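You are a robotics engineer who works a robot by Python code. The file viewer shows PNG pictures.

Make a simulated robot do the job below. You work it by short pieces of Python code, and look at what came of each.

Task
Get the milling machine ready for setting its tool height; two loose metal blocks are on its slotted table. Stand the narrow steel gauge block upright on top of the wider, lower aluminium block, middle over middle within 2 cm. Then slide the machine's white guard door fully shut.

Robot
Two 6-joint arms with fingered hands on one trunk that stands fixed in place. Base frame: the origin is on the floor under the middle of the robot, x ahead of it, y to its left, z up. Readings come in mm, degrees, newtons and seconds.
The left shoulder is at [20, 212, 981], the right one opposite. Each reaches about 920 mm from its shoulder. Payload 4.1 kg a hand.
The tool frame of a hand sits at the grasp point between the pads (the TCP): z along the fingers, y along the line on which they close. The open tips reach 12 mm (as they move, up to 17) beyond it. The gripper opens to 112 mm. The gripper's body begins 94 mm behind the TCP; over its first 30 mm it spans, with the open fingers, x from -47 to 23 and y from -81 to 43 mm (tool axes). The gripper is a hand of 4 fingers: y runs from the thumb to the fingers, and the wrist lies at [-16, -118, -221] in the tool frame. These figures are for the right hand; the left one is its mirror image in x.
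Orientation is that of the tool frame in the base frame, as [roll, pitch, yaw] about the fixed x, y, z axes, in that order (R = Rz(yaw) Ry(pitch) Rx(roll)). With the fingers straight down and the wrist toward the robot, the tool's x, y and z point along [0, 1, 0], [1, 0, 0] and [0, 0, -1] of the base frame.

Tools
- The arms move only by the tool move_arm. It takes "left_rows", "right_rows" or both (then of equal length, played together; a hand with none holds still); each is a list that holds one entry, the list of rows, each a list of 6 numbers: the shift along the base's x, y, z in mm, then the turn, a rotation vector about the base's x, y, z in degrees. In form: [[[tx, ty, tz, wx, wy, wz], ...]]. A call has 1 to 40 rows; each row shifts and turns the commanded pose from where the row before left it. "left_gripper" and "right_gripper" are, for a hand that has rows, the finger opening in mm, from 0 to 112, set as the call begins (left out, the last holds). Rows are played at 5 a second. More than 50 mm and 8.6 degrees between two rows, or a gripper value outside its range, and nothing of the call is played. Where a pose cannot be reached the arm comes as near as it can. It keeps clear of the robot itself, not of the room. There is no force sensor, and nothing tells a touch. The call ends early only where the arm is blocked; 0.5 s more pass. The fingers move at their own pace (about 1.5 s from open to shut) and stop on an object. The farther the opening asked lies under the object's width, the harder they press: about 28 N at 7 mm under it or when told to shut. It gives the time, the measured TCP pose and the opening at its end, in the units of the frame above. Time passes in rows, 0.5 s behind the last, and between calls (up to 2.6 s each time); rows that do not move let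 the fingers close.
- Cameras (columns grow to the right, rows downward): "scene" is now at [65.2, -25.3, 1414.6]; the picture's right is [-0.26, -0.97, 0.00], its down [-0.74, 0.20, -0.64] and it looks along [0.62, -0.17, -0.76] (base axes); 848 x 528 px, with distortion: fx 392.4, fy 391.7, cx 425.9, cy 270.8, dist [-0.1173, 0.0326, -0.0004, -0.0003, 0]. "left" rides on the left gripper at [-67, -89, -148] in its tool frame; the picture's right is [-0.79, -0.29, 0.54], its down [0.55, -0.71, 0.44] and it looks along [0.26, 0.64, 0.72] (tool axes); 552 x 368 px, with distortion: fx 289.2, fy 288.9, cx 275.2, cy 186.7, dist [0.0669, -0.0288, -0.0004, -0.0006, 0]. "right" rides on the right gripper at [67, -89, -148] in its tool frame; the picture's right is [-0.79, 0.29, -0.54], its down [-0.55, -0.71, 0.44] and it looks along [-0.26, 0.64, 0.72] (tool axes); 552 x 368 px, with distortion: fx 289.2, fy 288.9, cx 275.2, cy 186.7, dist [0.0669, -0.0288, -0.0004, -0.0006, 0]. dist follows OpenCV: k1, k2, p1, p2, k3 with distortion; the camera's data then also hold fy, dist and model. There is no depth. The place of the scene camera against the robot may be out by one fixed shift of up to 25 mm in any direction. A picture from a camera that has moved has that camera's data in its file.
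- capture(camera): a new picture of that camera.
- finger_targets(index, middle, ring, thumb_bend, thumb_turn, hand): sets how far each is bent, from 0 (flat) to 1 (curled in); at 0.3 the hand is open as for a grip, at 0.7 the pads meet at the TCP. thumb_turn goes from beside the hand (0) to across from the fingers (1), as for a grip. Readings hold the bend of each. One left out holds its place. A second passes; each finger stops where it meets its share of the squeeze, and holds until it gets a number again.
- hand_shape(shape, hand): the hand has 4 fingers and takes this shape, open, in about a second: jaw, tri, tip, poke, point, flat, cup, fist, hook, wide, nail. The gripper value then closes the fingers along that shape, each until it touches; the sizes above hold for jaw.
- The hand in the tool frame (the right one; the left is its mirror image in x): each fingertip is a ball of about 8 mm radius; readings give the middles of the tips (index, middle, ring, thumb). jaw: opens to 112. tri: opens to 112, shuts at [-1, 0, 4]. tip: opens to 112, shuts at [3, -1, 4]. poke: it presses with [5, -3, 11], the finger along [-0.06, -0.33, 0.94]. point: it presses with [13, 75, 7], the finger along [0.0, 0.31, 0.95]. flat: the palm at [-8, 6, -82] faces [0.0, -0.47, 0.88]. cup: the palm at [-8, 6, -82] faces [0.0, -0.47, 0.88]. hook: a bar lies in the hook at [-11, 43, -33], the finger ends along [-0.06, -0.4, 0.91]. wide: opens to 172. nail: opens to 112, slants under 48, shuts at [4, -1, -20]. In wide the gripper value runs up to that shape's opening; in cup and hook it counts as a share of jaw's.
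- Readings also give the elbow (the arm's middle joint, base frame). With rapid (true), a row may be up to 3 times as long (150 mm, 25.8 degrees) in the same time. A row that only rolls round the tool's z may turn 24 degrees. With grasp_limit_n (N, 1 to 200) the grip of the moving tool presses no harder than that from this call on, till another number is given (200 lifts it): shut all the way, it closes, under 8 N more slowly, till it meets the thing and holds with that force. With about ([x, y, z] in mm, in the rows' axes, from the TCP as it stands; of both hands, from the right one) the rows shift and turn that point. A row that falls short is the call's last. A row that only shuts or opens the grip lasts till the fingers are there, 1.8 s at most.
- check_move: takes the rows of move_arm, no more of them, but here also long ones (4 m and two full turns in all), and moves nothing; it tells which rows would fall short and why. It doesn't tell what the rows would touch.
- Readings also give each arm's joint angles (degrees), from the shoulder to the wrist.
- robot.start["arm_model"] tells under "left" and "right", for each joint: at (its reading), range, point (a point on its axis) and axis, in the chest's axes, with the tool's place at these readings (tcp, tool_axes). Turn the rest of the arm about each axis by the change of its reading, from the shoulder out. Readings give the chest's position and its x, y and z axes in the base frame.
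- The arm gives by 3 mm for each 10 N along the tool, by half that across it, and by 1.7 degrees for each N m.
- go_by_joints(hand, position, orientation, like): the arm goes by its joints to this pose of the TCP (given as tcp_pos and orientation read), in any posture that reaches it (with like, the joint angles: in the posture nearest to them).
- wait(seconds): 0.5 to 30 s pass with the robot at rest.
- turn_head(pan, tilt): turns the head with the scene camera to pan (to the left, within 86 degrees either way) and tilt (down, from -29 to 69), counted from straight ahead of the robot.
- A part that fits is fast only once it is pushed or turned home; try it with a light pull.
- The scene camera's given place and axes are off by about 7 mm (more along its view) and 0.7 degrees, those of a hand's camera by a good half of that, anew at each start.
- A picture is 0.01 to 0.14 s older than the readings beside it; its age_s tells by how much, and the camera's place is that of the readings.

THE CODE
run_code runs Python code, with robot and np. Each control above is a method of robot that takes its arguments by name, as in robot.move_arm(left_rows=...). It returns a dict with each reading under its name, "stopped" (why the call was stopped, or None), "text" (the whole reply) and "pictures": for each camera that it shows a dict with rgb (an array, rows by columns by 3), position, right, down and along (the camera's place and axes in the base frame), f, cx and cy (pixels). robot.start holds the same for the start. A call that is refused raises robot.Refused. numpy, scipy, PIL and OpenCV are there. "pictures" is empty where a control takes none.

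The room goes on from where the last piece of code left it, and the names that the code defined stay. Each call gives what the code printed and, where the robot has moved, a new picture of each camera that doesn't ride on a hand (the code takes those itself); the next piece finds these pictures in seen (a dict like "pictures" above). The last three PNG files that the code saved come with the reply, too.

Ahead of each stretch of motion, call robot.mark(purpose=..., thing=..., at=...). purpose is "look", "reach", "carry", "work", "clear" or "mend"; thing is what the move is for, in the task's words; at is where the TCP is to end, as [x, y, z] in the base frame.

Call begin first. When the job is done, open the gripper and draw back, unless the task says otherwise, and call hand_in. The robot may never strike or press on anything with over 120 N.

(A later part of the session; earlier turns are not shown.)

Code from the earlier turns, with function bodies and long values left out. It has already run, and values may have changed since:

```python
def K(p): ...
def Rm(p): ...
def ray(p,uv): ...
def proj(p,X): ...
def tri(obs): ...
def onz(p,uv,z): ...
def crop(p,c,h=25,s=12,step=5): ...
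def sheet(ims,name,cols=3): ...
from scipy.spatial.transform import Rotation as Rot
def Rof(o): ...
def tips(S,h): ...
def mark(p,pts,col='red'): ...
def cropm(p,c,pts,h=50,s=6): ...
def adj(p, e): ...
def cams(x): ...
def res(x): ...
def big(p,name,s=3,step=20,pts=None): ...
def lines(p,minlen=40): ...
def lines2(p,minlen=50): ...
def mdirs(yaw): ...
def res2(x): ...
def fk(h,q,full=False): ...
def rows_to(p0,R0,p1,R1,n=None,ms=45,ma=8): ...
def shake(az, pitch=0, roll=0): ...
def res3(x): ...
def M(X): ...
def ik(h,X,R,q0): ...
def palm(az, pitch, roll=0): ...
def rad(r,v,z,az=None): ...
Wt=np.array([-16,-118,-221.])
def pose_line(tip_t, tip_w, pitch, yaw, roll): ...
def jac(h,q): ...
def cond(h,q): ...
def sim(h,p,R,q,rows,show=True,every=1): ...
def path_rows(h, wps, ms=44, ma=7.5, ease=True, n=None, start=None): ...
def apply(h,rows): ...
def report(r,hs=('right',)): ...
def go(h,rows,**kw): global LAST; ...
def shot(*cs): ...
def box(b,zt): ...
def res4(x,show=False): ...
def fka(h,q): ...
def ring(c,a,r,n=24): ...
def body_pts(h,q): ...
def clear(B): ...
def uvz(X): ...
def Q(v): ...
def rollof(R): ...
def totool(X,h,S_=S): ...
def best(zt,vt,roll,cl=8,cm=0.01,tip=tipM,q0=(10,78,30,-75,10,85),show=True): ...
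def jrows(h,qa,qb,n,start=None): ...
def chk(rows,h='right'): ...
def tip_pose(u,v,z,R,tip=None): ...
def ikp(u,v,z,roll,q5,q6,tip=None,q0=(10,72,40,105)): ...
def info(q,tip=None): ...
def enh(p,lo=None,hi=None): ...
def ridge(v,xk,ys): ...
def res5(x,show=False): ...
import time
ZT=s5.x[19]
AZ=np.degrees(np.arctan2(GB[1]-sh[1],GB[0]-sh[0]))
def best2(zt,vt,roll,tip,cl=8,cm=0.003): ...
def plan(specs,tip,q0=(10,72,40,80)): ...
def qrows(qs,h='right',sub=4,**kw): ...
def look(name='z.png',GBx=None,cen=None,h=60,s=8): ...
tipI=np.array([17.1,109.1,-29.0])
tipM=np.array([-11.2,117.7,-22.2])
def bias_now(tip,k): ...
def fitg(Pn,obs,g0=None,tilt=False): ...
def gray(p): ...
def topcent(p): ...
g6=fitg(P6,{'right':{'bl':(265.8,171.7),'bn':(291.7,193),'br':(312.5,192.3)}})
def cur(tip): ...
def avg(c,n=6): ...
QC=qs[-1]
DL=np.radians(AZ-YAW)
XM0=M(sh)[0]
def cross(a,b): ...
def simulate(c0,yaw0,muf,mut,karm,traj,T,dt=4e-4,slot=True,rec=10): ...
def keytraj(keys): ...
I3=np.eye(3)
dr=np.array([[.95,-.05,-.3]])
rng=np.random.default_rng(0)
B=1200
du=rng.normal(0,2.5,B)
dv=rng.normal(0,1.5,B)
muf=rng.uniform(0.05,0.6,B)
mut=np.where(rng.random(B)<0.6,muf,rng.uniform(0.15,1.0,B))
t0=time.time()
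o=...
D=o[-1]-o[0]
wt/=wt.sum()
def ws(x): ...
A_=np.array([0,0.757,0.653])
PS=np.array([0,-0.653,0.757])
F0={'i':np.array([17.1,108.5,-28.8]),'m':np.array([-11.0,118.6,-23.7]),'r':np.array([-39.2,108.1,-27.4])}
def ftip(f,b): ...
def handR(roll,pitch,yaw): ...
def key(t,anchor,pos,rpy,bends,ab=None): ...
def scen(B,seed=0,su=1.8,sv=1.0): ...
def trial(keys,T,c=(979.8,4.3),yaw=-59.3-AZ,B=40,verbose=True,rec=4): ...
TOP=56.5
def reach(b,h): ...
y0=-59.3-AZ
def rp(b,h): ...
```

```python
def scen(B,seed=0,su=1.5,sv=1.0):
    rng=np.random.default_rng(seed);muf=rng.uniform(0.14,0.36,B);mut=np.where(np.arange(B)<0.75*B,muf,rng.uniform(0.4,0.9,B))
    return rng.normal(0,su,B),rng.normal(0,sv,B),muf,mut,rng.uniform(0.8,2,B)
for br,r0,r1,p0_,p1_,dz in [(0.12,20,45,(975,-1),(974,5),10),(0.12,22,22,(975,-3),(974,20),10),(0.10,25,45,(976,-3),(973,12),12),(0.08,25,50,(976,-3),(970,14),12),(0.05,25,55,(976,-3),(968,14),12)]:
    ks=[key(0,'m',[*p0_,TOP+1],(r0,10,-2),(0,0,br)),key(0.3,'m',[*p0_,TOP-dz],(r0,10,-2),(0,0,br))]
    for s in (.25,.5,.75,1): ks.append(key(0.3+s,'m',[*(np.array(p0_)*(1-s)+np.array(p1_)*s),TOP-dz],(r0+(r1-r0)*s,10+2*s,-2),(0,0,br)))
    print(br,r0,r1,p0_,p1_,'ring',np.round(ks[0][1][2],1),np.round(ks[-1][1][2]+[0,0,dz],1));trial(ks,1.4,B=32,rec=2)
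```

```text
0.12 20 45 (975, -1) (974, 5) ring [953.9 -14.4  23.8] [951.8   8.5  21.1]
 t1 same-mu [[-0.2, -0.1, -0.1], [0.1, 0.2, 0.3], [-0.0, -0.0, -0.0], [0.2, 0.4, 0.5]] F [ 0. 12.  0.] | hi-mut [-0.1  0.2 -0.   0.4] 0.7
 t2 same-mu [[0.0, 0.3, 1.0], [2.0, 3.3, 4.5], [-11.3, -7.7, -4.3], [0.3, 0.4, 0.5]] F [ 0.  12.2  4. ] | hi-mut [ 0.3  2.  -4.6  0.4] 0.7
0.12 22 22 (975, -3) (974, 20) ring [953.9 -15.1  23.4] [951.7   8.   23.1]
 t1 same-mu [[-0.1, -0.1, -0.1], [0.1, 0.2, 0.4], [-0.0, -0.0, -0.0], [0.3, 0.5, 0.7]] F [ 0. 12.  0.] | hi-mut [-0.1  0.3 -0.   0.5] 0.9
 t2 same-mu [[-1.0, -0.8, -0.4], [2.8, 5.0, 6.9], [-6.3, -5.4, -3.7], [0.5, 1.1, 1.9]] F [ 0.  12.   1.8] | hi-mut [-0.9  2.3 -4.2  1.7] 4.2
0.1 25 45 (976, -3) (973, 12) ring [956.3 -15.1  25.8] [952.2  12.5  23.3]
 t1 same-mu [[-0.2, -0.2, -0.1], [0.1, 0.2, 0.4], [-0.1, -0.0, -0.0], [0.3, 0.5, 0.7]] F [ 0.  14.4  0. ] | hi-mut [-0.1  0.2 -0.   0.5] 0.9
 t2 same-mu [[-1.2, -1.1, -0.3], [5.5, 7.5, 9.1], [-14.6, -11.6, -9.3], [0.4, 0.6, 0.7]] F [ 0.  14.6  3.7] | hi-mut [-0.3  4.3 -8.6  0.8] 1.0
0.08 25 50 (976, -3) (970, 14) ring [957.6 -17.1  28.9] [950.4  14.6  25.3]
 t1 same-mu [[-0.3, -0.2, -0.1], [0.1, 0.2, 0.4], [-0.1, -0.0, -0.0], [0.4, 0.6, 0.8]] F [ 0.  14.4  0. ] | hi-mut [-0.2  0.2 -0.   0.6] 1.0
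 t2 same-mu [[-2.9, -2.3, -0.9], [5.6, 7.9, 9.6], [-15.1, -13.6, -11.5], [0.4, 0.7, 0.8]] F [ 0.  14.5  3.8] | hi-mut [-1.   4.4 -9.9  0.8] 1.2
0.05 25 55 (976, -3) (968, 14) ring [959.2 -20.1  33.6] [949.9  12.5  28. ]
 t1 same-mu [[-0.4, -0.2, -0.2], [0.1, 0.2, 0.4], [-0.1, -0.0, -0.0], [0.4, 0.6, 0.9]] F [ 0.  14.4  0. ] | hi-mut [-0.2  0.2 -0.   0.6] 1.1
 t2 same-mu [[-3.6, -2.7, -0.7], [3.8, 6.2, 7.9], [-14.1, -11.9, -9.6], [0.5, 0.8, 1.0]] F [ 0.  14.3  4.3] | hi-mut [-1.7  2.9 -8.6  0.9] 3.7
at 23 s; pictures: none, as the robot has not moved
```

```python
def simB(c0,yaw0,muf,mut,karm,ts,TP,DR,RH,T,dt=5e-4,slot=True,rec=2,dz=None,rf=7.5):
    """TP[B,K,F,3], DR same, RH[B,K,3,3]"""
    B=len(c0);hs=np.array([17.5,17.25,24.5]);m=0.47e-3;I=m*np.array([hs[1]**2+hs[2]**2,hs[0]**2+hs[2]**2,hs[0]**2+hs[1]**2])/3
    p=np.c_[c0,np.full(B,24.5-0.08)];R=Rot.from_euler('z',np.array(yaw0).reshape(-1,1),degrees=True).as_matrix();v=np.zeros((B,3));w=np.zeros((B,3));d=np.zeros((B,3));dd=np.zeros((B,3))
    cor=np.array([[-1,-1,-1],[1,-1,-1],[1,1,-1],[-1,1,-1]])*hs;F=TP.shape[2];NT=12 if slot else 4;NC=NT+F
    st=np.zeros((B,NC,3));mu=np.c_[np.tile(mut[:,None],(1,NT)),np.tile(muf[:,None],(1,F))];kn=np.r_[np.full(NT,15.),np.full(F,8.)]
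    ex=np.array([np.cos(DL),-np.sin(DL),0]);ss=np.array([0,1,2,3.5,5,7,10,14,19,25,33.]);Ka=np.c_[np.full(B,6.),karm,karm];n=int(T/dt);bi=np.arange(B)[:,None];fi=np.arange(F)[None]
    OM=[Rot.from_matrix(RH[:,i+1]@RH[:,i].transpose(0,2,1)).as_rotvec()/(ts[i+1]-ts[i]) for i in range(len(ts)-1)];out=[];mt=np.zeros(B)
    for it in range(n+1):
        t=it*dt;i=min(np.searchsorted(ts,t,'right')-1,len(ts)-2);s=min((t-ts[i])/(ts[i+1]-ts[i]),1);mv=t<ts[-1]
        tp=TP[:,i]+(TP[:,i+1]-TP[:,i])*s+d[:,None];dr=DR[:,i]+(DR[:,i+1]-DR[:,i])*s;tv=(TP[:,i+1]-TP[:,i])/(ts[i+1]-ts[i])*mv;om=OM[i]*mv
        Rt=R.transpose(0,2,1);Cw=p[:,None]+cor@Rt
        P_=np.zeros((B,NC,3));N_=np.zeros((B,NC,3));D_=np.zeros((B,NC));VO=np.zeros((B,NC,3));P_[:,:4]=Cw;N_[:,:NT,2]=1;D_[:,:4]=-Cw[...,2]
        if slot:
            xm=Cw@ex+XM0;D_[:,:4]=np.where((xm>999)&(xm<1014.2),-1,D_[:,:4]);wall=(xm<=999)&(999-xm<-Cw[...,2]-0.5)
            D_[:,:4]=np.where(wall,999-xm,D_[:,:4]);N_[:,:4][wall]=ex;b=Cw[:,[1,2,3,0]];xb=xm[:,[1,2,3,0]]
            for k,xe in enumerate((1014.2,999)):
                s_=(xe-xm)/(xb-xm+1e-9);pt=Cw+s_[...,None]*(b-Cw);P_[:,4+4*k:8+4*k]=pt;D_[:,4+4*k:8+4*k]=np.where((s_>0)&(s_<1),-pt[...,2],-1)
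        l0=(tp-p[:,None])@R;ld=dr@R;lo=l0[:,:,None]-ld[:,:,None]*ss[:,None];cl=np.clip(lo,-hs,hs);df=cl-lo;ds=np.sqrt((df*df).sum(-1))+1e-9;k=ds.argmin(2)
        cl=cl[bi,fi,k];df=df[bi,fi,k];ds=ds[bi,fi,k];P_[:,NT:]=p[:,None]+cl@Rt;N_[:,NT:]=(df/ds[...,None])@Rt;D_[:,NT:]=rf-ds
        VO[:,NT:]=tv+cross(np.broadcast_to(om[:,None],(B,F,3)),P_[:,NT:]-tp)+dd[:,None]
        r=P_-p[:,None];vr=v[:,None]+cross(np.broadcast_to(w[:,None],r.shape),r)-VO;vn=(vr*N_).sum(-1)
        fn=np.where(D_>0,np.maximum(kn*D_-0.025*vn,0),0);vt=vr-vn[...,None]*N_
        st=st-(st*N_).sum(-1)[...,None]*N_-vt*dt*kn[None,:,None];ft=st-0.015*vt;mg=np.sqrt((ft*ft).sum(-1))+1e-9;sc=np.minimum(1,mu*fn/mg);ft=ft*sc[...,None];st=np.where((sc<1)[...,None],ft,st)
        f=fn[...,None]*N_+ft;Ft=f.sum(1);Ft[:,2]-=m*9810;Mo=cross(r,f).sum(1)
        v+=Ft/m*dt;w+=(((Mo[:,None]@R)/I)@Rt)[:,0]*dt;w*=0.999;p+=v*dt;R=Rot.from_rotvec(w*dt).as_matrix()@R
        dd=(-f[:,NT:].sum(1)-Ka*d)/(Ka*0.06);d+=dd*dt;tl=np.degrees(np.arccos(np.clip(R[:,2,2],-1,1)));mt=np.maximum(mt,tl)
        if it%(n//rec)==0: out.append(np.c_[p[:,:2],np.degrees(np.arctan2(R[:,1,0],R[:,0,0])),mt,fn[:,NT:],l0[:,0,:2]])
    return np.array(out)
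def runset(keysets,T,c,yaw,ns=10,fing=(1,2),slot=False,seed=0,rec=2,su=1.5,sv=1.0,sz=0.0,hi=False):
    rng=np.random.default_rng(seed);du=rng.normal(0,su,ns);dv=rng.normal(0,sv,ns);dzz=rng.normal(0,sz,ns) if sz else np.zeros(ns);muf=rng.permutation(np.linspace(0.14,0.36,ns));ka=rng.uniform(0.8,2,ns);n=len(keysets)
    mut=rng.uniform(.45,.9,ns) if hi else muf
    ts=np.array([k[0] for k in keysets[0]]);TP=np.array([[np.array(k[1])[list(fing)] for k in ks] for ks in keysets]);DR=np.array([[np.array(k[2])[list(fing)] for k in ks] for ks in keysets]);RH=np.array([[k[3] for k in ks] for ks in keysets])
    rep=lambda a:np.repeat(a,ns,0);til=lambda a:np.tile(a,n)
    TP=rep(TP);TP[...,2]+=til(dzz)[:,None,None]
    o=simB(np.c_[c[0]+til(du),c[1]+til(dv)],np.full(n*ns,yaw),til(muf),til(mut),til(ka),ts,TP,rep(DR),rep(RH),T,slot=slot,rec=rec)
    return o.reshape(len(o),n,ns,-1)
def sweep(x,dz=14,ustart=976):
    br,r0,rm,r1,v0,um,vm,u1,v1=x;pit=lambda u:10.3+0.35*(976-u)
    ks=[key(0,'m',[ustart,v0,TOP+1],(r0,pit(ustart),-2),(0,0,br)),key(0.2,'m',[ustart,v0,TOP-dz],(r0,pit(ustart),-2),(0,0,br))]
    ks+=[key(0.7,'m',[um,vm,TOP-dz],(rm,pit(um),-2),(0,0,br)),key(1.2,'m',[u1,v1,TOP-dz],(r1,pit(u1),-2),(0,0,br))]
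    return ks
mean=np.array([0.08,28,40,55,-3,973,8,968,18]);sdv=np.array([0.025,5,6,6,2,1.5,3,2.5,4]);rng=np.random.default_rng(1);t0=time.time()
for g in range(5):
    Xs=mean+sdv*rng.normal(size=(40,9));Xs[0]=mean;Xs[:,0]=Xs[:,0].clip(0,0.2);Xs[:,3]=Xs[:,3].clip(0,62);Xs[:,5]=Xs[:,5].clip(0,976);Xs[:,7]=Xs[:,7].clip(0,976)
    o=runset([sweep(x) for x in Xs],1.3,(979.8,4.3),y0,ns=8);D=o[-1]-o[0]
    edge=np.abs(o[-1][...,-2:]).max(-1)
    cost=(2*D[...,0]+0.42*D[...,2]);J=0.7*cost.mean(1)+0.3*cost.max(1)+1.5*np.maximum(edge-13,0).max(1)+np.maximum(D[...,3]-4,0).max(1)
    k=np.argsort(J)[:8];mean=Xs[k].mean(0);sdv=0.7*Xs[k].std(0)+0.35*sdv
    print(g,round(time.time()-t0),J[0].round(1),J[k[0]].round(1),Xs[k[0]].round(2),D[k[0],:,:4].mean(0).round(1),edge[k[0]].max().round(1))
```

```text
0 8 -14.1 -16.8 [  0.06  31.76  41.52  60.38  -3.69 970.78   7.67 966.89  21.1 ] [ -4.6  10.9 -23.3   1.2] 7.9
1 18 -15.0 -16.9 [  0.06  34.05  34.62  59.    -1.63 972.76   5.18 966.81  22.7 ] [ -4.9  11.7 -23.7   1.3] 9.2
2 26 -15.8 -18.5 [  0.06  35.15  39.11  62.    -1.21 972.81   6.3  966.53  25.8 ] [ -5.2  14.9 -26.5   1.1] 10.4
3 37 -17.7 -19.5 [  0.08  25.88  34.1   59.2   -1.61 972.73  11.73 966.07  25.38] [ -6.   13.5 -26.5   1.3] 11.7
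4 48 -18.4 -19.9 [  0.08  23.34  33.44  62.    -1.43 972.34   9.08 965.91  25.94] [ -6.2  12.4 -29.1   1.4] 13.4
at 23 s; pictures: none, as the robot has not moved
```

```python
cands=[[0.07,28,38,60,-2,972.5,8,966.5,24],[0.09,22,32,48,-2,972.5,10,967,26],[0.10,18,28,45,-2,973,10,968,26],[0.08,25,36,50,-2,972.5,9,967,26],[0.09,22,32,48,-2,973.5,10,969,26]]
for hi in (False,True):
    o=runset([sweep(x,13) for x in cands],1.3,(979.8,4.3),y0,ns=24,su=2.2,sv=1.3,hi=hi,seed=3);D=o[-1]-o[0]
    for i,x in enumerate(cands):
        ks=sweep(x,13);print(hi,x,np.percentile(D[i,:,:4],[5,50,95],axis=0).T.round(1).tolist(),'edge',np.abs(o[-1][i,:,-2:]).max().round(1),'ring0',np.round(ks[0][1][2],1),'ring1',np.round(ks[-1][1][2]+[0,0,13],1))
```

```text
False [0.07, 28, 38, 60, -2, 972.5, 8, 966.5, 24] [[-7.0, -4.3, -1.1], [5.3, 14.4, 18.4], [-29.2, -24.2, -2.1], [0.7, 0.9, 11.4]] edge 15.0 ring0 [957.9 -15.5  29.8] ring1 [946.8  28.8  27.1]
False [0.09, 22, 32, 48, -2, 972.5, 10, 967, 26] [[-7.3, -5.0, -1.6], [5.3, 13.9, 17.8], [-26.7, -21.2, 0.0], [0.7, 1.0, 14.1]] edge 16.4 ring0 [956.9 -16.8  28.2] ring1 [946.   26.9  24.8]
False [0.1, 18, 28, 45, -2, 973, 10, 968, 26] [[-7.0, -4.7, -1.5], [4.9, 13.7, 17.5], [-26.2, -22.4, 0.0], [0.7, 1.0, 13.1]] edge 15.9 ring0 [956.3 -18.2  27.7] ring1 [946.5  26.5  23.7]
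False [0.08, 25, 36, 50, -2, 972.5, 9, 967, 26] [[-7.1, -4.7, -1.5], [5.7, 14.7, 18.8], [-23.9, -20.7, -1.8], [0.7, 0.9, 12.7]] edge 15.6 ring0 [957.4 -16.1  29. ] ring1 [946.6  26.6  25.8]
False [0.09, 22, 32, 48, -2, 973.5, 10, 969, 26] [[-5.5, -3.6, -1.0], [5.5, 16.1, 19.7], [-25.4, -22.3, -2.5], [0.6, 0.8, 10.5]] edge 15.7 ring0 [956.9 -16.8  28.2] ring1 [948.4  26.9  24.6]
True [0.07, 28, 38, 60, -2, 972.5, 8, 966.5, 24] [[-10.9, -3.8, 0.2], [1.0, 7.3, 12.4], [-38.5, -19.5, 0.0], [0.9, 2.6, 12.9]] edge 24.8 ring0 [957.9 -15.5  29.8] ring1 [946.8  28.8  27.1]
True [0.09, 22, 32, 48, -2, 972.5, 10, 967, 26] [[-11.4, -5.0, 0.1], [0.4, 7.5, 11.1], [-38.5, -24.0, 0.1], [1.2, 3.5, 14.1]] edge 25.0 ring0 [956.9 -16.8  28.2] ring1 [946.   26.9  24.8]
True [0.1, 18, 28, 45, -2, 973, 10, 968, 26] [[-10.3, -3.9, 0.1], [0.3, 7.6, 10.5], [-34.9, -21.9, 0.1], [1.2, 3.8, 13.1]] edge 24.9 ring0 [956.3 -18.2  27.7] ring1 [946.5  26.5  23.7]
True [0.08, 25, 36, 50, -2, 972.5, 9, 967, 26] [[-10.9, -6.9, 0.1], [0.6, 8.3, 11.6], [-39.5, -28.7, 0.1], [1.1, 3.0, 13.8]] edge 25.0 ring0 [957.4 -16.1  29. ] ring1 [946.6  26.6  25.8]
True [0.09, 22, 32, 48, -2, 973.5, 10, 969, 26] [[-9.8, -4.1, 0.4], [1.7, 9.1, 12.4], [-34.7, -23.9, 0.1], [1.1, 2.3, 11.8]] edge 24.8 ring0 [956.9 -16.8  28.2] ring1 [948.4  26.9  24.6]
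at 23 s; pictures: none, as the robot has not moved
```

```python
tipM=np.array([-11.0,118.7,-23.8]);tipR=ftip('r',0.08)[0]
BIAS=np.zeros(3);c=cur(tipM);print(c,QC.round(1))
def show(qs,tips_=None):
    for q in qs:
        x,R=fk('right',q);print('   ring',uvz(x+R@tipR).round(1),'index',uvz(x+R@tipI).round(1))
qUp=plan([(c[0]+1.5,c[1]-1.5,944,12,-90,9.5)],tipM)
qH=plan([(975.3,-3.2,941,25,-85,4.6)],tipM,q0=(10,76,30,95));show(qH)
qS=plan([(973.2,-3.2,922.5,25,-74,7.3),(970.6,8,922.5,36,-78,5.8),(965,25,922.5,50,-86,4)],tipM,q0=(10,76,30,95));show(qS)
```

```text
[964.52699522   0.80188008 924.37329243] [  8.4  73.1   0.   38.4 -84.   11.5  80.2]
0.0 tip [966.   -0.7 944. ] [  9.2  71.6   0.   39.5 -90.    9.5  85.3] rpy [12.  13.  -1.5] wrist [ 666.    7. 1014.] clr [33.  31.5] c 0.022
0.0 tip [975.3  -3.2 941. ] [  9.7  77.5   0.   30.  -85.    4.6  92. ] rpy [25.   9.4 -1.1] wrist [671.   2. 991.] clr [11.4 20.9] c 0.001
   ring [957.2 -17.5 912.2] index [967.3  23.5 952.5]
0.0 tip [973.2  -3.2 922.5] [  8.6  78.8   0.   28.6 -74.    7.3  81.9] rpy [25.  11.2 -2. ] wrist [671.   7. 983.] clr [ 9.3 18.1] c -0.004
0.0 tip [970.6   8.  922.5] [  7.8  77.    0.   32.2 -78.    5.8  97.2] rpy [36.  12.7 -2.1] wrist [670.  18. 990.] clr [14.6 20.2] c -0.0
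0.0 tip [965.   25.  922.5] [  6.9  74.6   0.   36.6 -86.    4.  119.6] rpy [50.  15.  -1.8] wrist [ 667.   34. 1002.] clr [23.  24.4] c 0.005
   ring [954.  -17.2 894.3] index [966.   23.6 934.3]
   ring [950.4   0.3 892.6] index [964.7  32.4 939.3]
   ring [943.6  25.6 892.4] index [961.   45.  944.7]
at 23 s; pictures: none, as the robot has not moved
```

```python
robot.mark(purpose='mend',thing='steel gauge block',at=[float(v) for v in fk('right',qH[0])[0].round()])
r=go('right',qrows(qUp,ms=7,ma=2,ease=False));QC=qUp[-1]
r=robot.finger_targets(ring=0.08,hand='right');LAST=r;report(r);print(uvz(tips(r,'right')).round(1),'model ring',tipR.round(1))
P11=look(GBx=g6)
```

```text
t 24.5 stopped None
right [881.1, -350.4, 873.3] [153.8, -11.3, 73.2] err [-0.5  0.8 -0.4] [-0.1  0.1 -0.2] gap 43.3 bend [0.0, 0.0, 0.0, 0.71, 0.0] q [9.3, 71.2, 0.0, 40.5, -92.8, 9.7, 88.2]
  tips tool [[16.9, 106.5, -28.5], [-10.6, 118.6, -24.5], [-39.2, 108.1, -27.4], [44.6, 62.2, -52.6]] 
  tips base [[961.2, -372.1, 947.8], [965.4, -401.9, 944.1], [947.2, -425.3, 936.5], [920.7, -332.0, 955.2]]
t 25.4 stopped None
right [881.0, -350.6, 873.6] [153.8, -11.3, 73.2] err [-0.6  0.6 -0.1] [-0.1  0.1 -0.2] gap 43.3 bend [0.0, 0.0, 0.08, 0.71, 0.0] q [9.3, 71.1, 0.0, 40.5, -92.8, 9.6, 88.1]
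  tips tool [[16.9, 106.5, -28.5], [-11.2, 118.3, -22.6], [-38.0, 97.9, -16.6], [44.6, 62.2, -52.6]] 
  tips base [[961.1, -372.3, 948.1], [965.8, -402.5, 942.5], [944.0, -420.4, 923.1], [920.6, -332.2, 955.5]]
[[955.   28.3 948.1]
 [965.5  -0.3 942.5]
 [947.7 -22.2 923.1]
 [907.3  59.7 955.5]] model ring [-37.8  95.  -14.7]
at 25 s; pictures: scene, z.png, r.png
```

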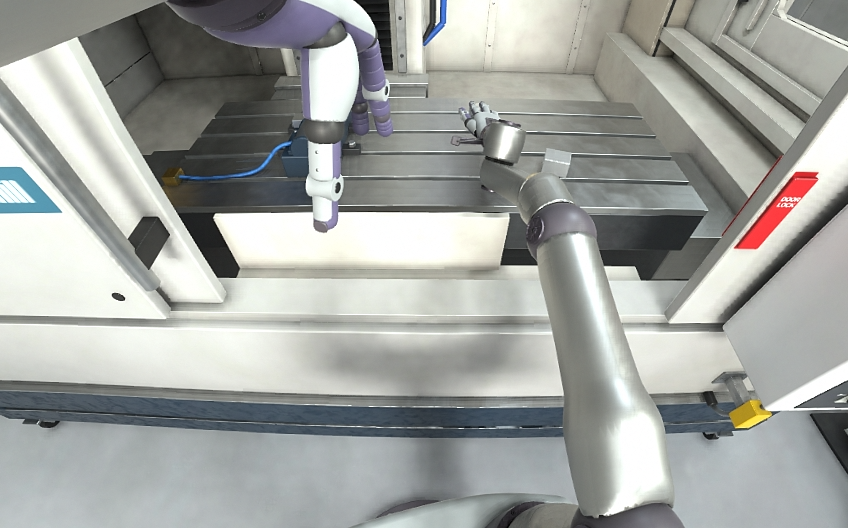

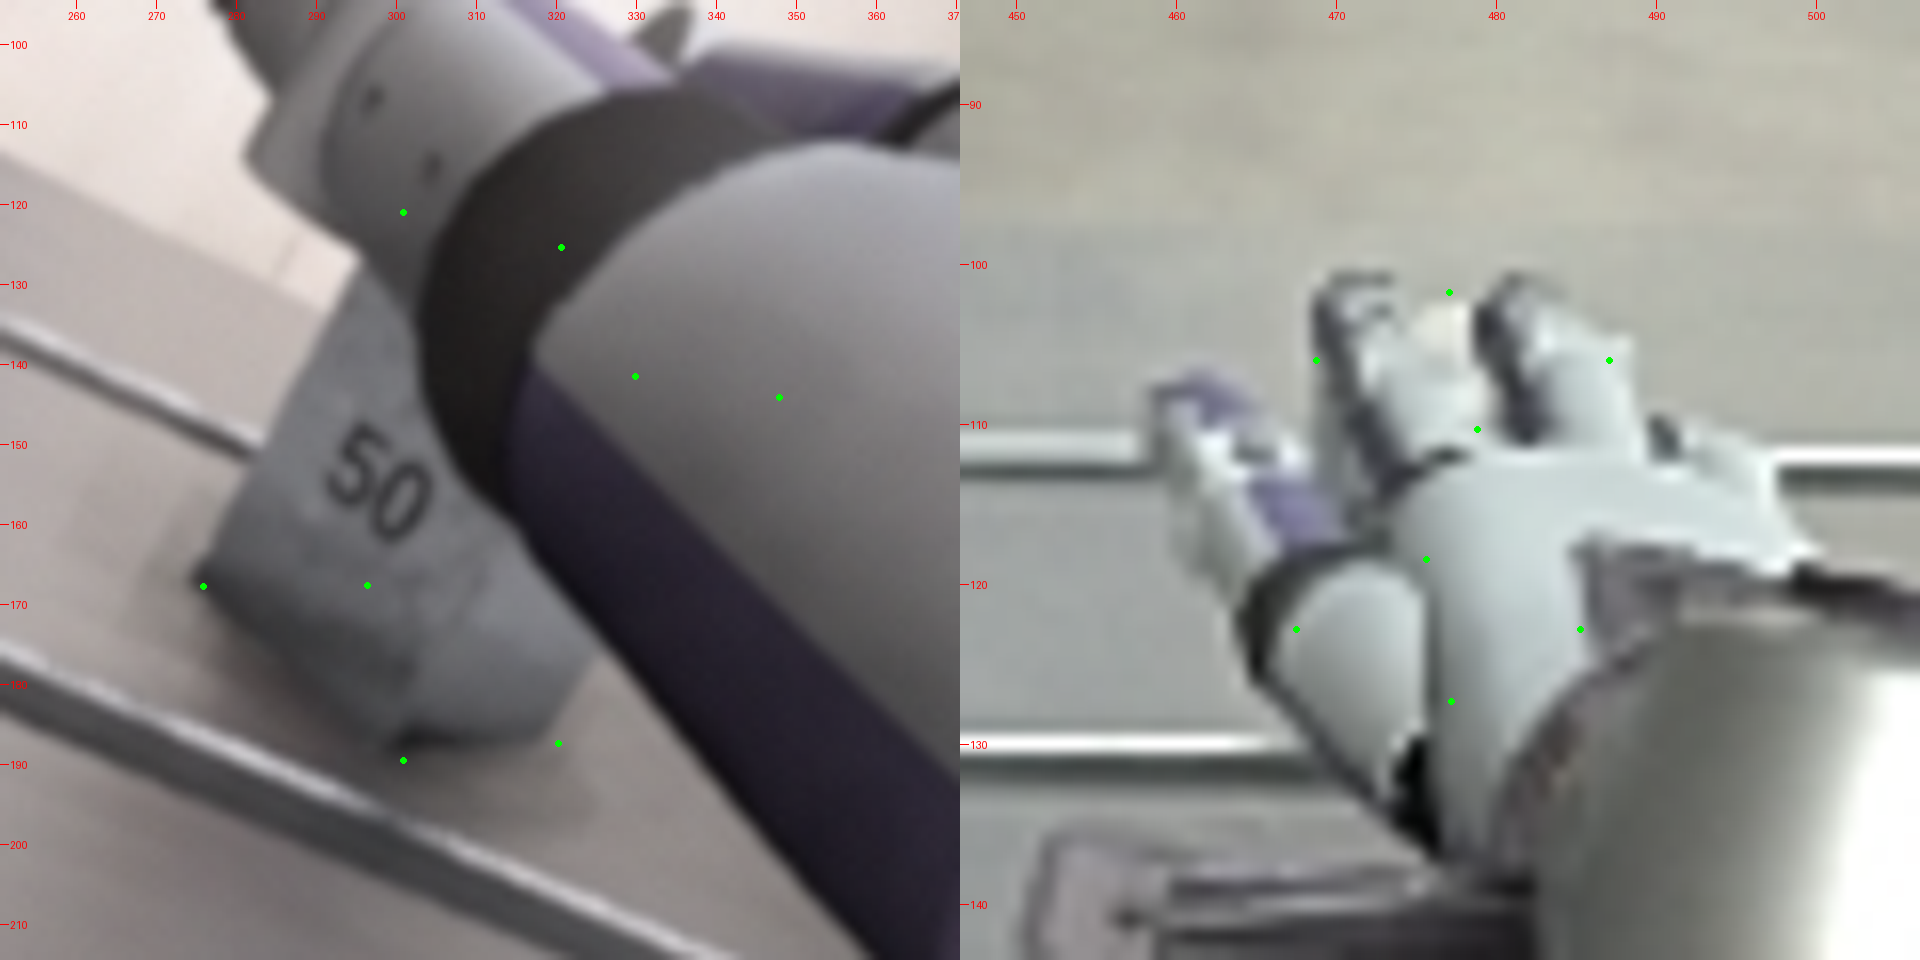

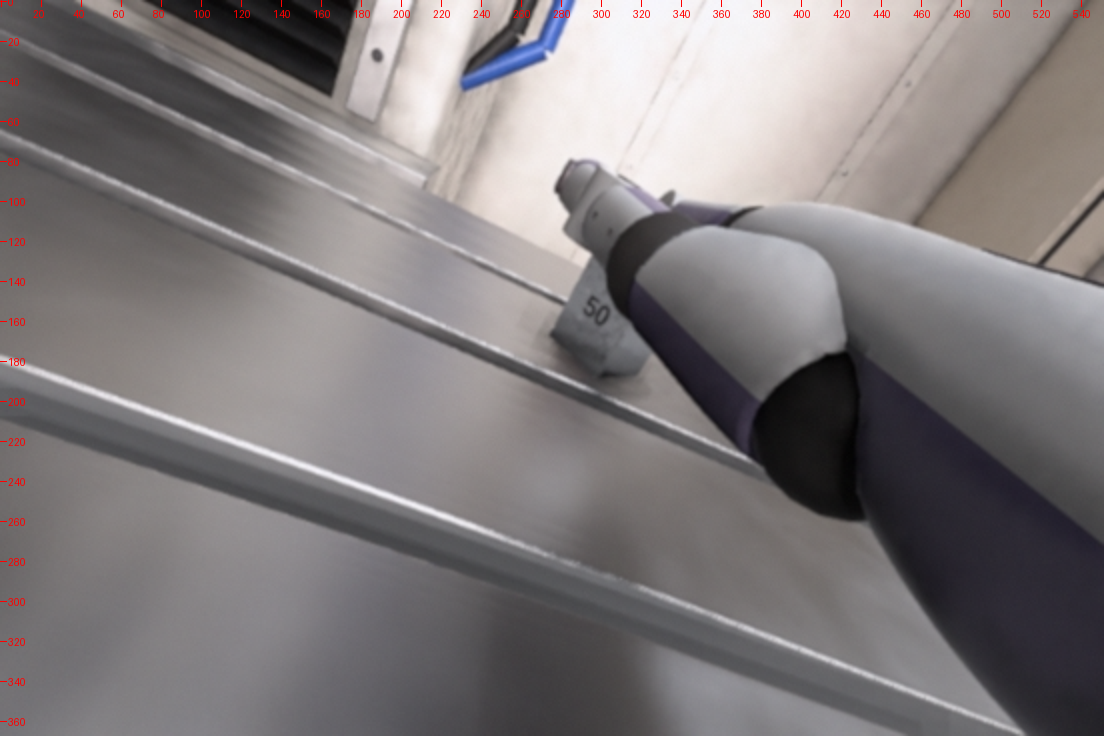

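```python
tipR=np.array([-38.0,97.9,-16.6])
qS=plan([(975.3,-3.2,942,25,-85,4.6),(973.2,-3.2,922.5,25,-74,7.3),(970.3,9,922.5,38,-79,5.6)],tipM,q0=(10,76,30,95));show(qS)
rows=qrows(qS[:1],ms=5,ma=4,ease=False);qa=QC;QC=qS[0]
rows+=path_rows('right',jrows('right',qS[0],qS[1],4),ms=6,ma=3,ease=False,start=fk('right',qS[0]))
rows+=path_rows('right',jrows('right',qS[1],qS[2],4),n=6,ease=False,start=fk('right',qS[1]))
print(len(rows),chk(rows).split('\n')[0])
robot.mark(purpose='work',thing='steel gauge block',at=[float(v) for v in fk('right',qS[2])[0].round()])
r=go('right',rows);QC=qS[2]
print(uvz(tips(r,'right')).round(1),np.round(clear(body_pts('right',r['right_joint angles'])),1))
P12=look(GBx=g6)
```

```text
0.0 tip [975.3  -3.2 942. ] [  9.7  77.4   0.   30.1 -85.    4.6  92. ] rpy [25.   9.4 -1.1] wrist [671.   2. 992.] clr [12.2 21.4] c 0.001
0.0 tip [973.2  -3.2 922.5] [  8.6  78.8   0.   28.6 -74.    7.3  81.9] rpy [25.  11.2 -2. ] wrist [671.   7. 983.] clr [ 9.3 18.1] c -0.004
0.0 tip [970.3   9.  922.5] [  7.7  76.9   0.   32.4 -79.    5.6 100.3] rpy [38.  12.8 -2.2] wrist [670.  20. 991.] clr [14.8 20.4] c 0.0
   ring [958.7 -19.2 915.9] index [967.3  23.5 953.5]
   ring [955.5 -18.9 896.9] index [966.   23.6 934.3]
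   ring [951.5   0.2 894.5] index [964.7  32.8 940.1]
14 every row is in reach
t 28.7 stopped None
right [903.9, -311.2, 880.4] [155.5, -36.1, 66.1] err [ 1.9 -3.5  6.2] [-1.  -0.9 -0.2] gap 43.3 bend [0.0, 0.0, 0.08, 0.71, 0.0] q [7.7, 77.4, 0.0, 30.9, -79.5, 5.8, 100.0]
  tips tool [[16.9, 106.5, -28.5], [-11.2, 122.5, -28.2], [-38.0, 97.9, -16.6], [44.6, 62.2, -52.6]] 
  tips base [[970.5, -371.0, 947.0], [973.2, -401.1, 935.6], [953.3, -402.6, 903.0], [932.7, -332.0, 966.2]]
[[963.9  31.5 947. ]
 [972.5   2.5 935.6]
 [953.3  -2.9 903. ]
 [919.2  62.3 966.2]] [16.4 22.1]
at 29 s; pictures: scene, z.png, r.png
```

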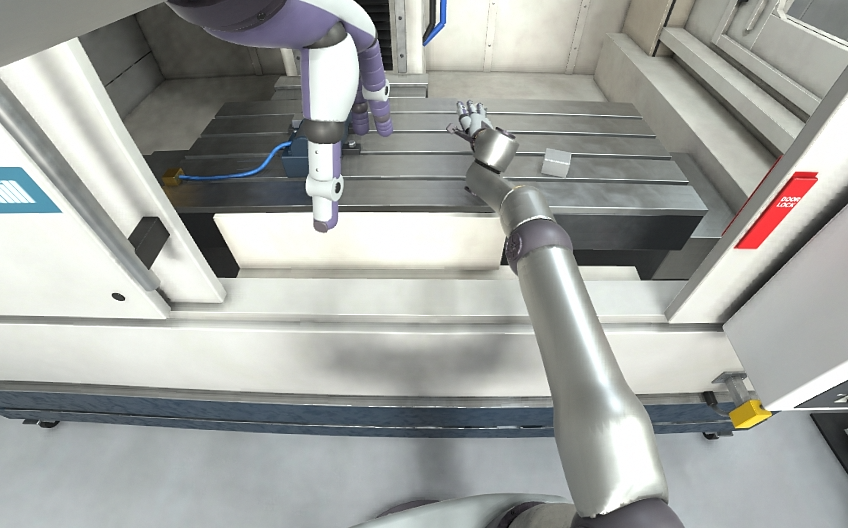

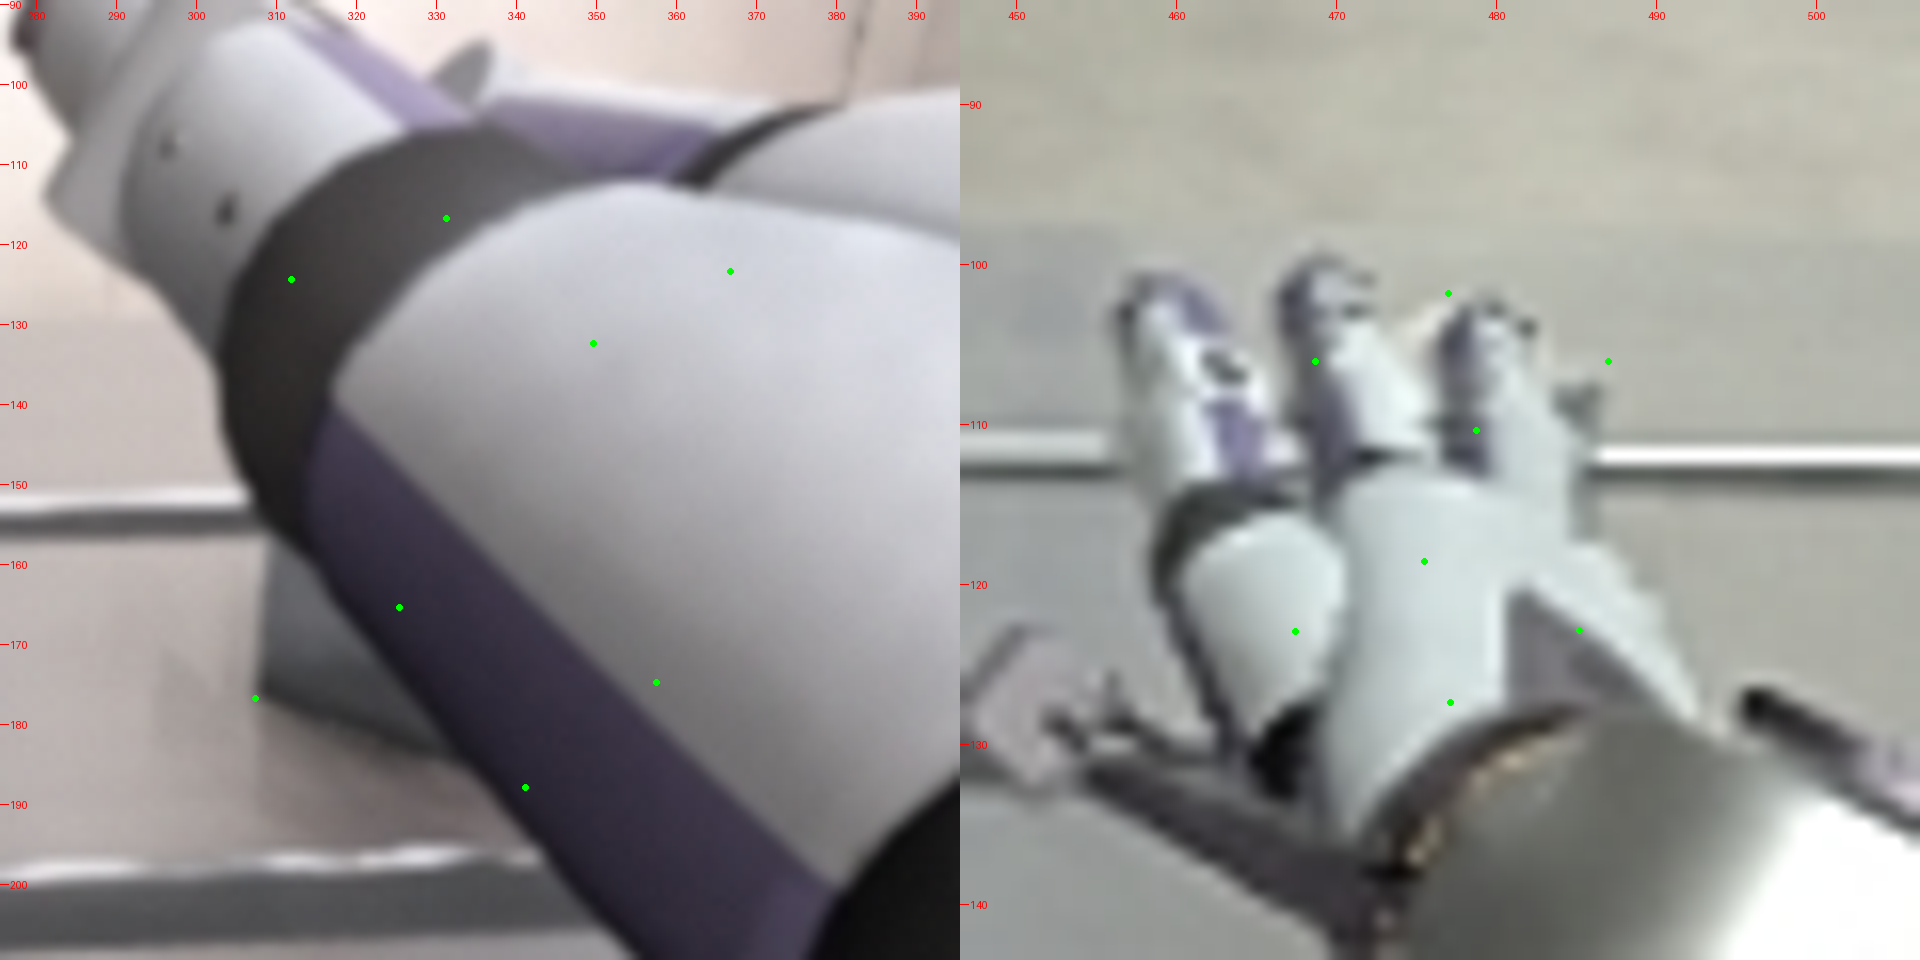

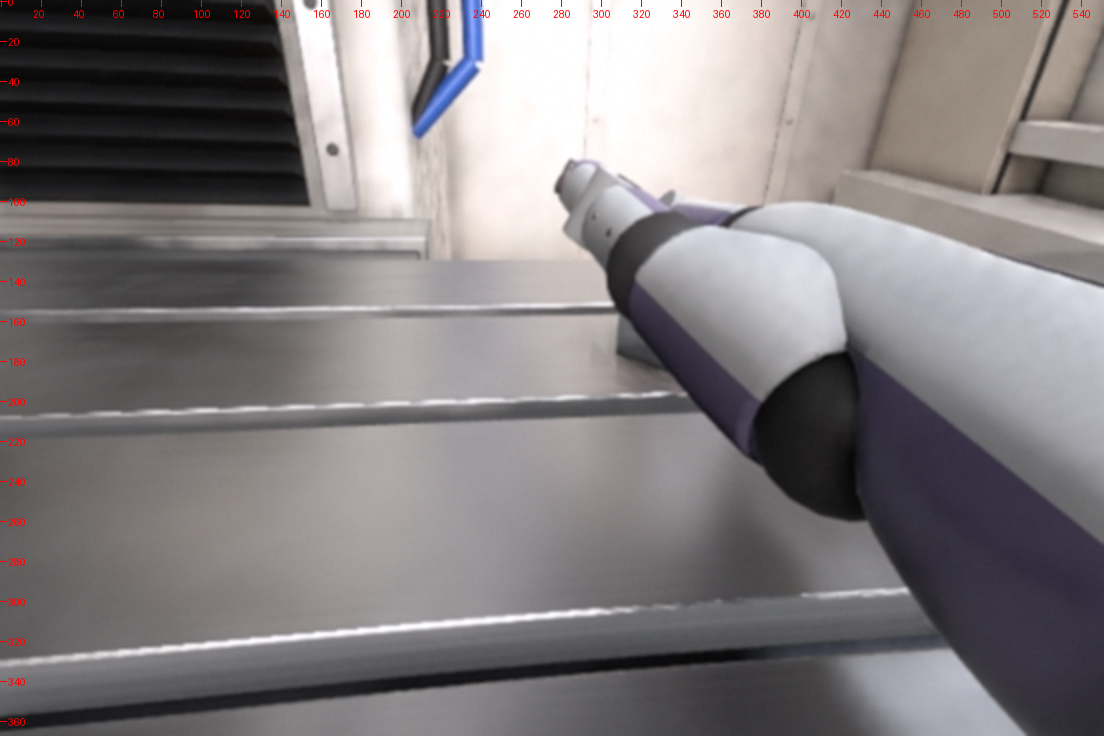

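```python
def runset(keysets,T,c,yaw,ns=10,fing=(1,2),slot=False,seed=0,rec=2,su=1.5,sv=1.0,sz=0.0,mu=(0.18,0.6),kr=(0.5,1.5),ratio=(1,1)):
    rng=np.random.default_rng(seed);du=rng.normal(0,su,ns);dv=rng.normal(0,sv,ns);dzz=rng.normal(0,sz,ns) if sz else np.zeros(ns);muf=rng.permutation(np.linspace(*mu,ns));ka=rng.uniform(*kr,ns);n=len(keysets)
    mut=muf*rng.uniform(*ratio,ns)
    ts=np.array([k[0] for k in keysets[0]]);TP=np.array([[np.array(k[1])[list(fing)] for k in ks] for ks in keysets]);DR=np.array([[np.array(k[2])[list(fing)] for k in ks] for ks in keysets]);RH=np.array([[k[3] for k in ks] for ks in keysets])
    rep=lambda a:np.repeat(a,ns,0);til=lambda a:np.tile(a,n)
    TP=rep(TP);TP[...,2]+=til(dzz)[:,None,None]
    o=simB(np.c_[c[0]+til(du),c[1]+til(dv)],np.full(n*ns,yaw),til(muf),til(mut),til(ka),ts,TP,rep(DR),rep(RH),T,slot=slot,rec=rec)
    global SC;SC=np.c_[du,dv,muf,mut,ka]
    return o.reshape(len(o),n,ns,-1)
def mk(t,pos,rpy,tm=np.array([-11.2,121.5,-27.0]),tr=tipR):
    R=handR(*rpy);return (t,[np.array(pos)+R@(x-tm) for x in (tipI,tm,tr)],[R@ftip('i',0)[1],R@ftip('m',0)[1],R@ftip('r',0.06)[1]],R)
def sweep2(x):
    um,vm,rm,u1,v1,r1,dz=x;pit=lambda u:10.3+0.35*(976-u)
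    return [mk(0,[975.5,-4,TOP+1],(25,10.3,-2)),mk(0.15,[975.5,-4,TOP-9],(25,10.3,-2)),mk(0.55,[972.5,7.5,TOP-9],(37,11.5,-2)),mk(0.95,[um,vm,TOP-dz],(rm,pit(um),-2)),mk(1.35,[u1,v1,TOP-dz],(r1,pit(u1),-2))]
mean=np.array([972,17,46,969,27,54,10.]);sdv=np.array([1.2,3,4,2.5,4,4,2]);rng=np.random.default_rng(1);t0=time.time()
for g in range(4):
    Xs=mean+sdv*rng.normal(size=(30,7));Xs[0]=mean;Xs[:,5]=Xs[:,5].clip(0,58);Xs[:,6]=Xs[:,6].clip(6,14);Xs[:,0]=Xs[:,0].clip(0,975)
    o=runset([sweep2(x) for x in Xs],1.45,(979.8,4.3),y0,ns=12,ratio=(1,1.6),seed=5);D=o[-1]-o[0]
    edge=np.abs(o[-1][...,-2:]).max(-1)
    cost=(2*D[...,0]+0.42*D[...,2]);J=0.7*cost.mean(1)+0.3*cost.max(1)+1.5*np.maximum(edge-13,0).max(1)+np.maximum(D[...,3]-5,0).max(1)
    k=np.argsort(J)[:6];mean=Xs[k].mean(0);sdv=0.7*Xs[k].std(0)+0.35*sdv
    print(g,round(time.time()-t0),J[0].round(1),J[k[0]].round(1),Xs[k[0]].round(1),D[k[0],:,:4].mean(0).round(1),edge[k[0]].max().round(1))
print(np.c_[SC,D[k[0],:,:4],o[-1][k[0],:,4:6]].round(2))
```

```text
0 11 -10.1 -13.3 [970.3  18.   43.4 971.2  26.5  56.7  12.4] [ -2.   15.  -31.8   1.8] 10.3
1 23 -13.3 -15.4 [971.9  20.1  45.6 967.6  25.5  56.9  13.1] [ -4.6  12.6 -29.4   1.9] 13.9
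2 36 -14.3 -14.8 [971.6  18.3  46.3 968.1  24.2  55.8  12.1] [ -4.1  11.8 -27.9   1.6] 13.5
3 48 -14.0 -15.3 [970.7  19.7  46.  969.3  25.5  55.6  12.5] [ -3.8  13.3 -29.4   1.8] 12.7
[[ -1.2   -0.96   0.29   0.44   1.    -1.32  14.5  -24.81   0.74  10.9    4.22]
 [ -1.99   1.6    0.52   0.68   0.94  -3.    14.09 -27.46   1.17  11.     5.69]
 [ -0.37   0.2    0.22   0.28   0.7    0.38  10.97 -19.88   0.5    7.86   0.  ]
 [  0.63  -1.73   0.18   0.21   0.82  -0.06  11.56 -19.26   0.61   9.04   0.  ]
 [  1.7   -0.08   0.6    0.61   1.31  -8.4   13.49 -39.9    5.74  13.02   4.61]
 [  0.16  -1.16   0.41   0.64   0.82  -5.02  13.37 -32.55   1.22   9.64   4.89]
 [ -0.83  -0.63   0.26   0.27   0.65  -0.75  15.06 -23.94   0.46   7.39   1.9 ]
 [ -1.18  -0.49   0.56   0.85   1.2   -7.86  14.93 -42.47   5.95  10.62  13.81]
 [  1.12  -0.71   0.45   0.55   0.95  -5.33  13.31 -31.35   1.29  10.74   3.29]
 [  2.45   0.55   0.37   0.58   1.3   -7.02  10.62 -32.63   1.88  13.8    4.48]
 [  0.41  -0.06   0.33   0.41   0.74  -3.3   13.49 -26.84   0.61   8.27   3.  ]
 [ -1.85  -0.59   0.49   0.76   0.82  -3.75  14.62 -31.44   1.19   9.94   6.67]]
at 29 s; pictures: none, as the robot has not moved
```

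```python
qS=plan([(969.3,21,921.5,46,-80,4.6),(966.8,29,921.5,53,-84,3.4)],tipM,q0=(8,76,32,110));show(qS)
rows=qrows(qS,n=8,ease=False)
r=go('right',rows);QC=qS[-1]
print(uvz(tips(r,'right')).round(1),np.round(clear(body_pts('right',r['right_joint angles'])),1))
P13=look(GBx=g6)
```

```text
0.0 tip [969.3  21.  921.5] [  6.9  77.1   0.   32.4 -80.    4.6 109.4] rpy [46.  13.4 -2. ] wrist [669.  31. 993.] clr [15.9 20.6] c -0.0
0.0 tip [966.8  29.  921.5] [  6.6  76.    0.   34.4 -84.    3.4 120.4] rpy [53.  14.5 -1.6] wrist [668.  37. 998.] clr [19.8 23.9] c 0.002
   ring [950.2  16.6 892.7] index [964.4  42.4 942.2]
   ring [947.1  28.5 892.7] index [962.7  47.9 944.7]
t 30.8 stopped None
right [912.0, -279.0, 902.9] [161.4, -49.5, 58.9] err [ 3.5 -4.6  7.9] [-1.7 -1.3 -0.8] gap 43.3 bend [0.0, 0.0, 0.08, 0.71, 0.0] q [5.4, 77.3, 0.0, 30.2, -74.0, 5.5, 109.3]
  tips tool [[16.9, 106.5, -28.5], [-10.9, 118.4, -23.9], [-38.1, 98.4, -18.1], [44.6, 62.2, -52.6]] 
  tips base [[972.4, -356.7, 955.4], [974.2, -378.4, 933.8], [955.1, -377.0, 905.5], [935.7, -321.4, 982.1]]
[[962.9  45.8 955.4]
 [969.   24.9 933.8]
 [949.9  22.6 905.5]
 [920.   73.3 982.1]] [30.1 31.6]
at 31 s; pictures: scene, z.png, r.png
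```

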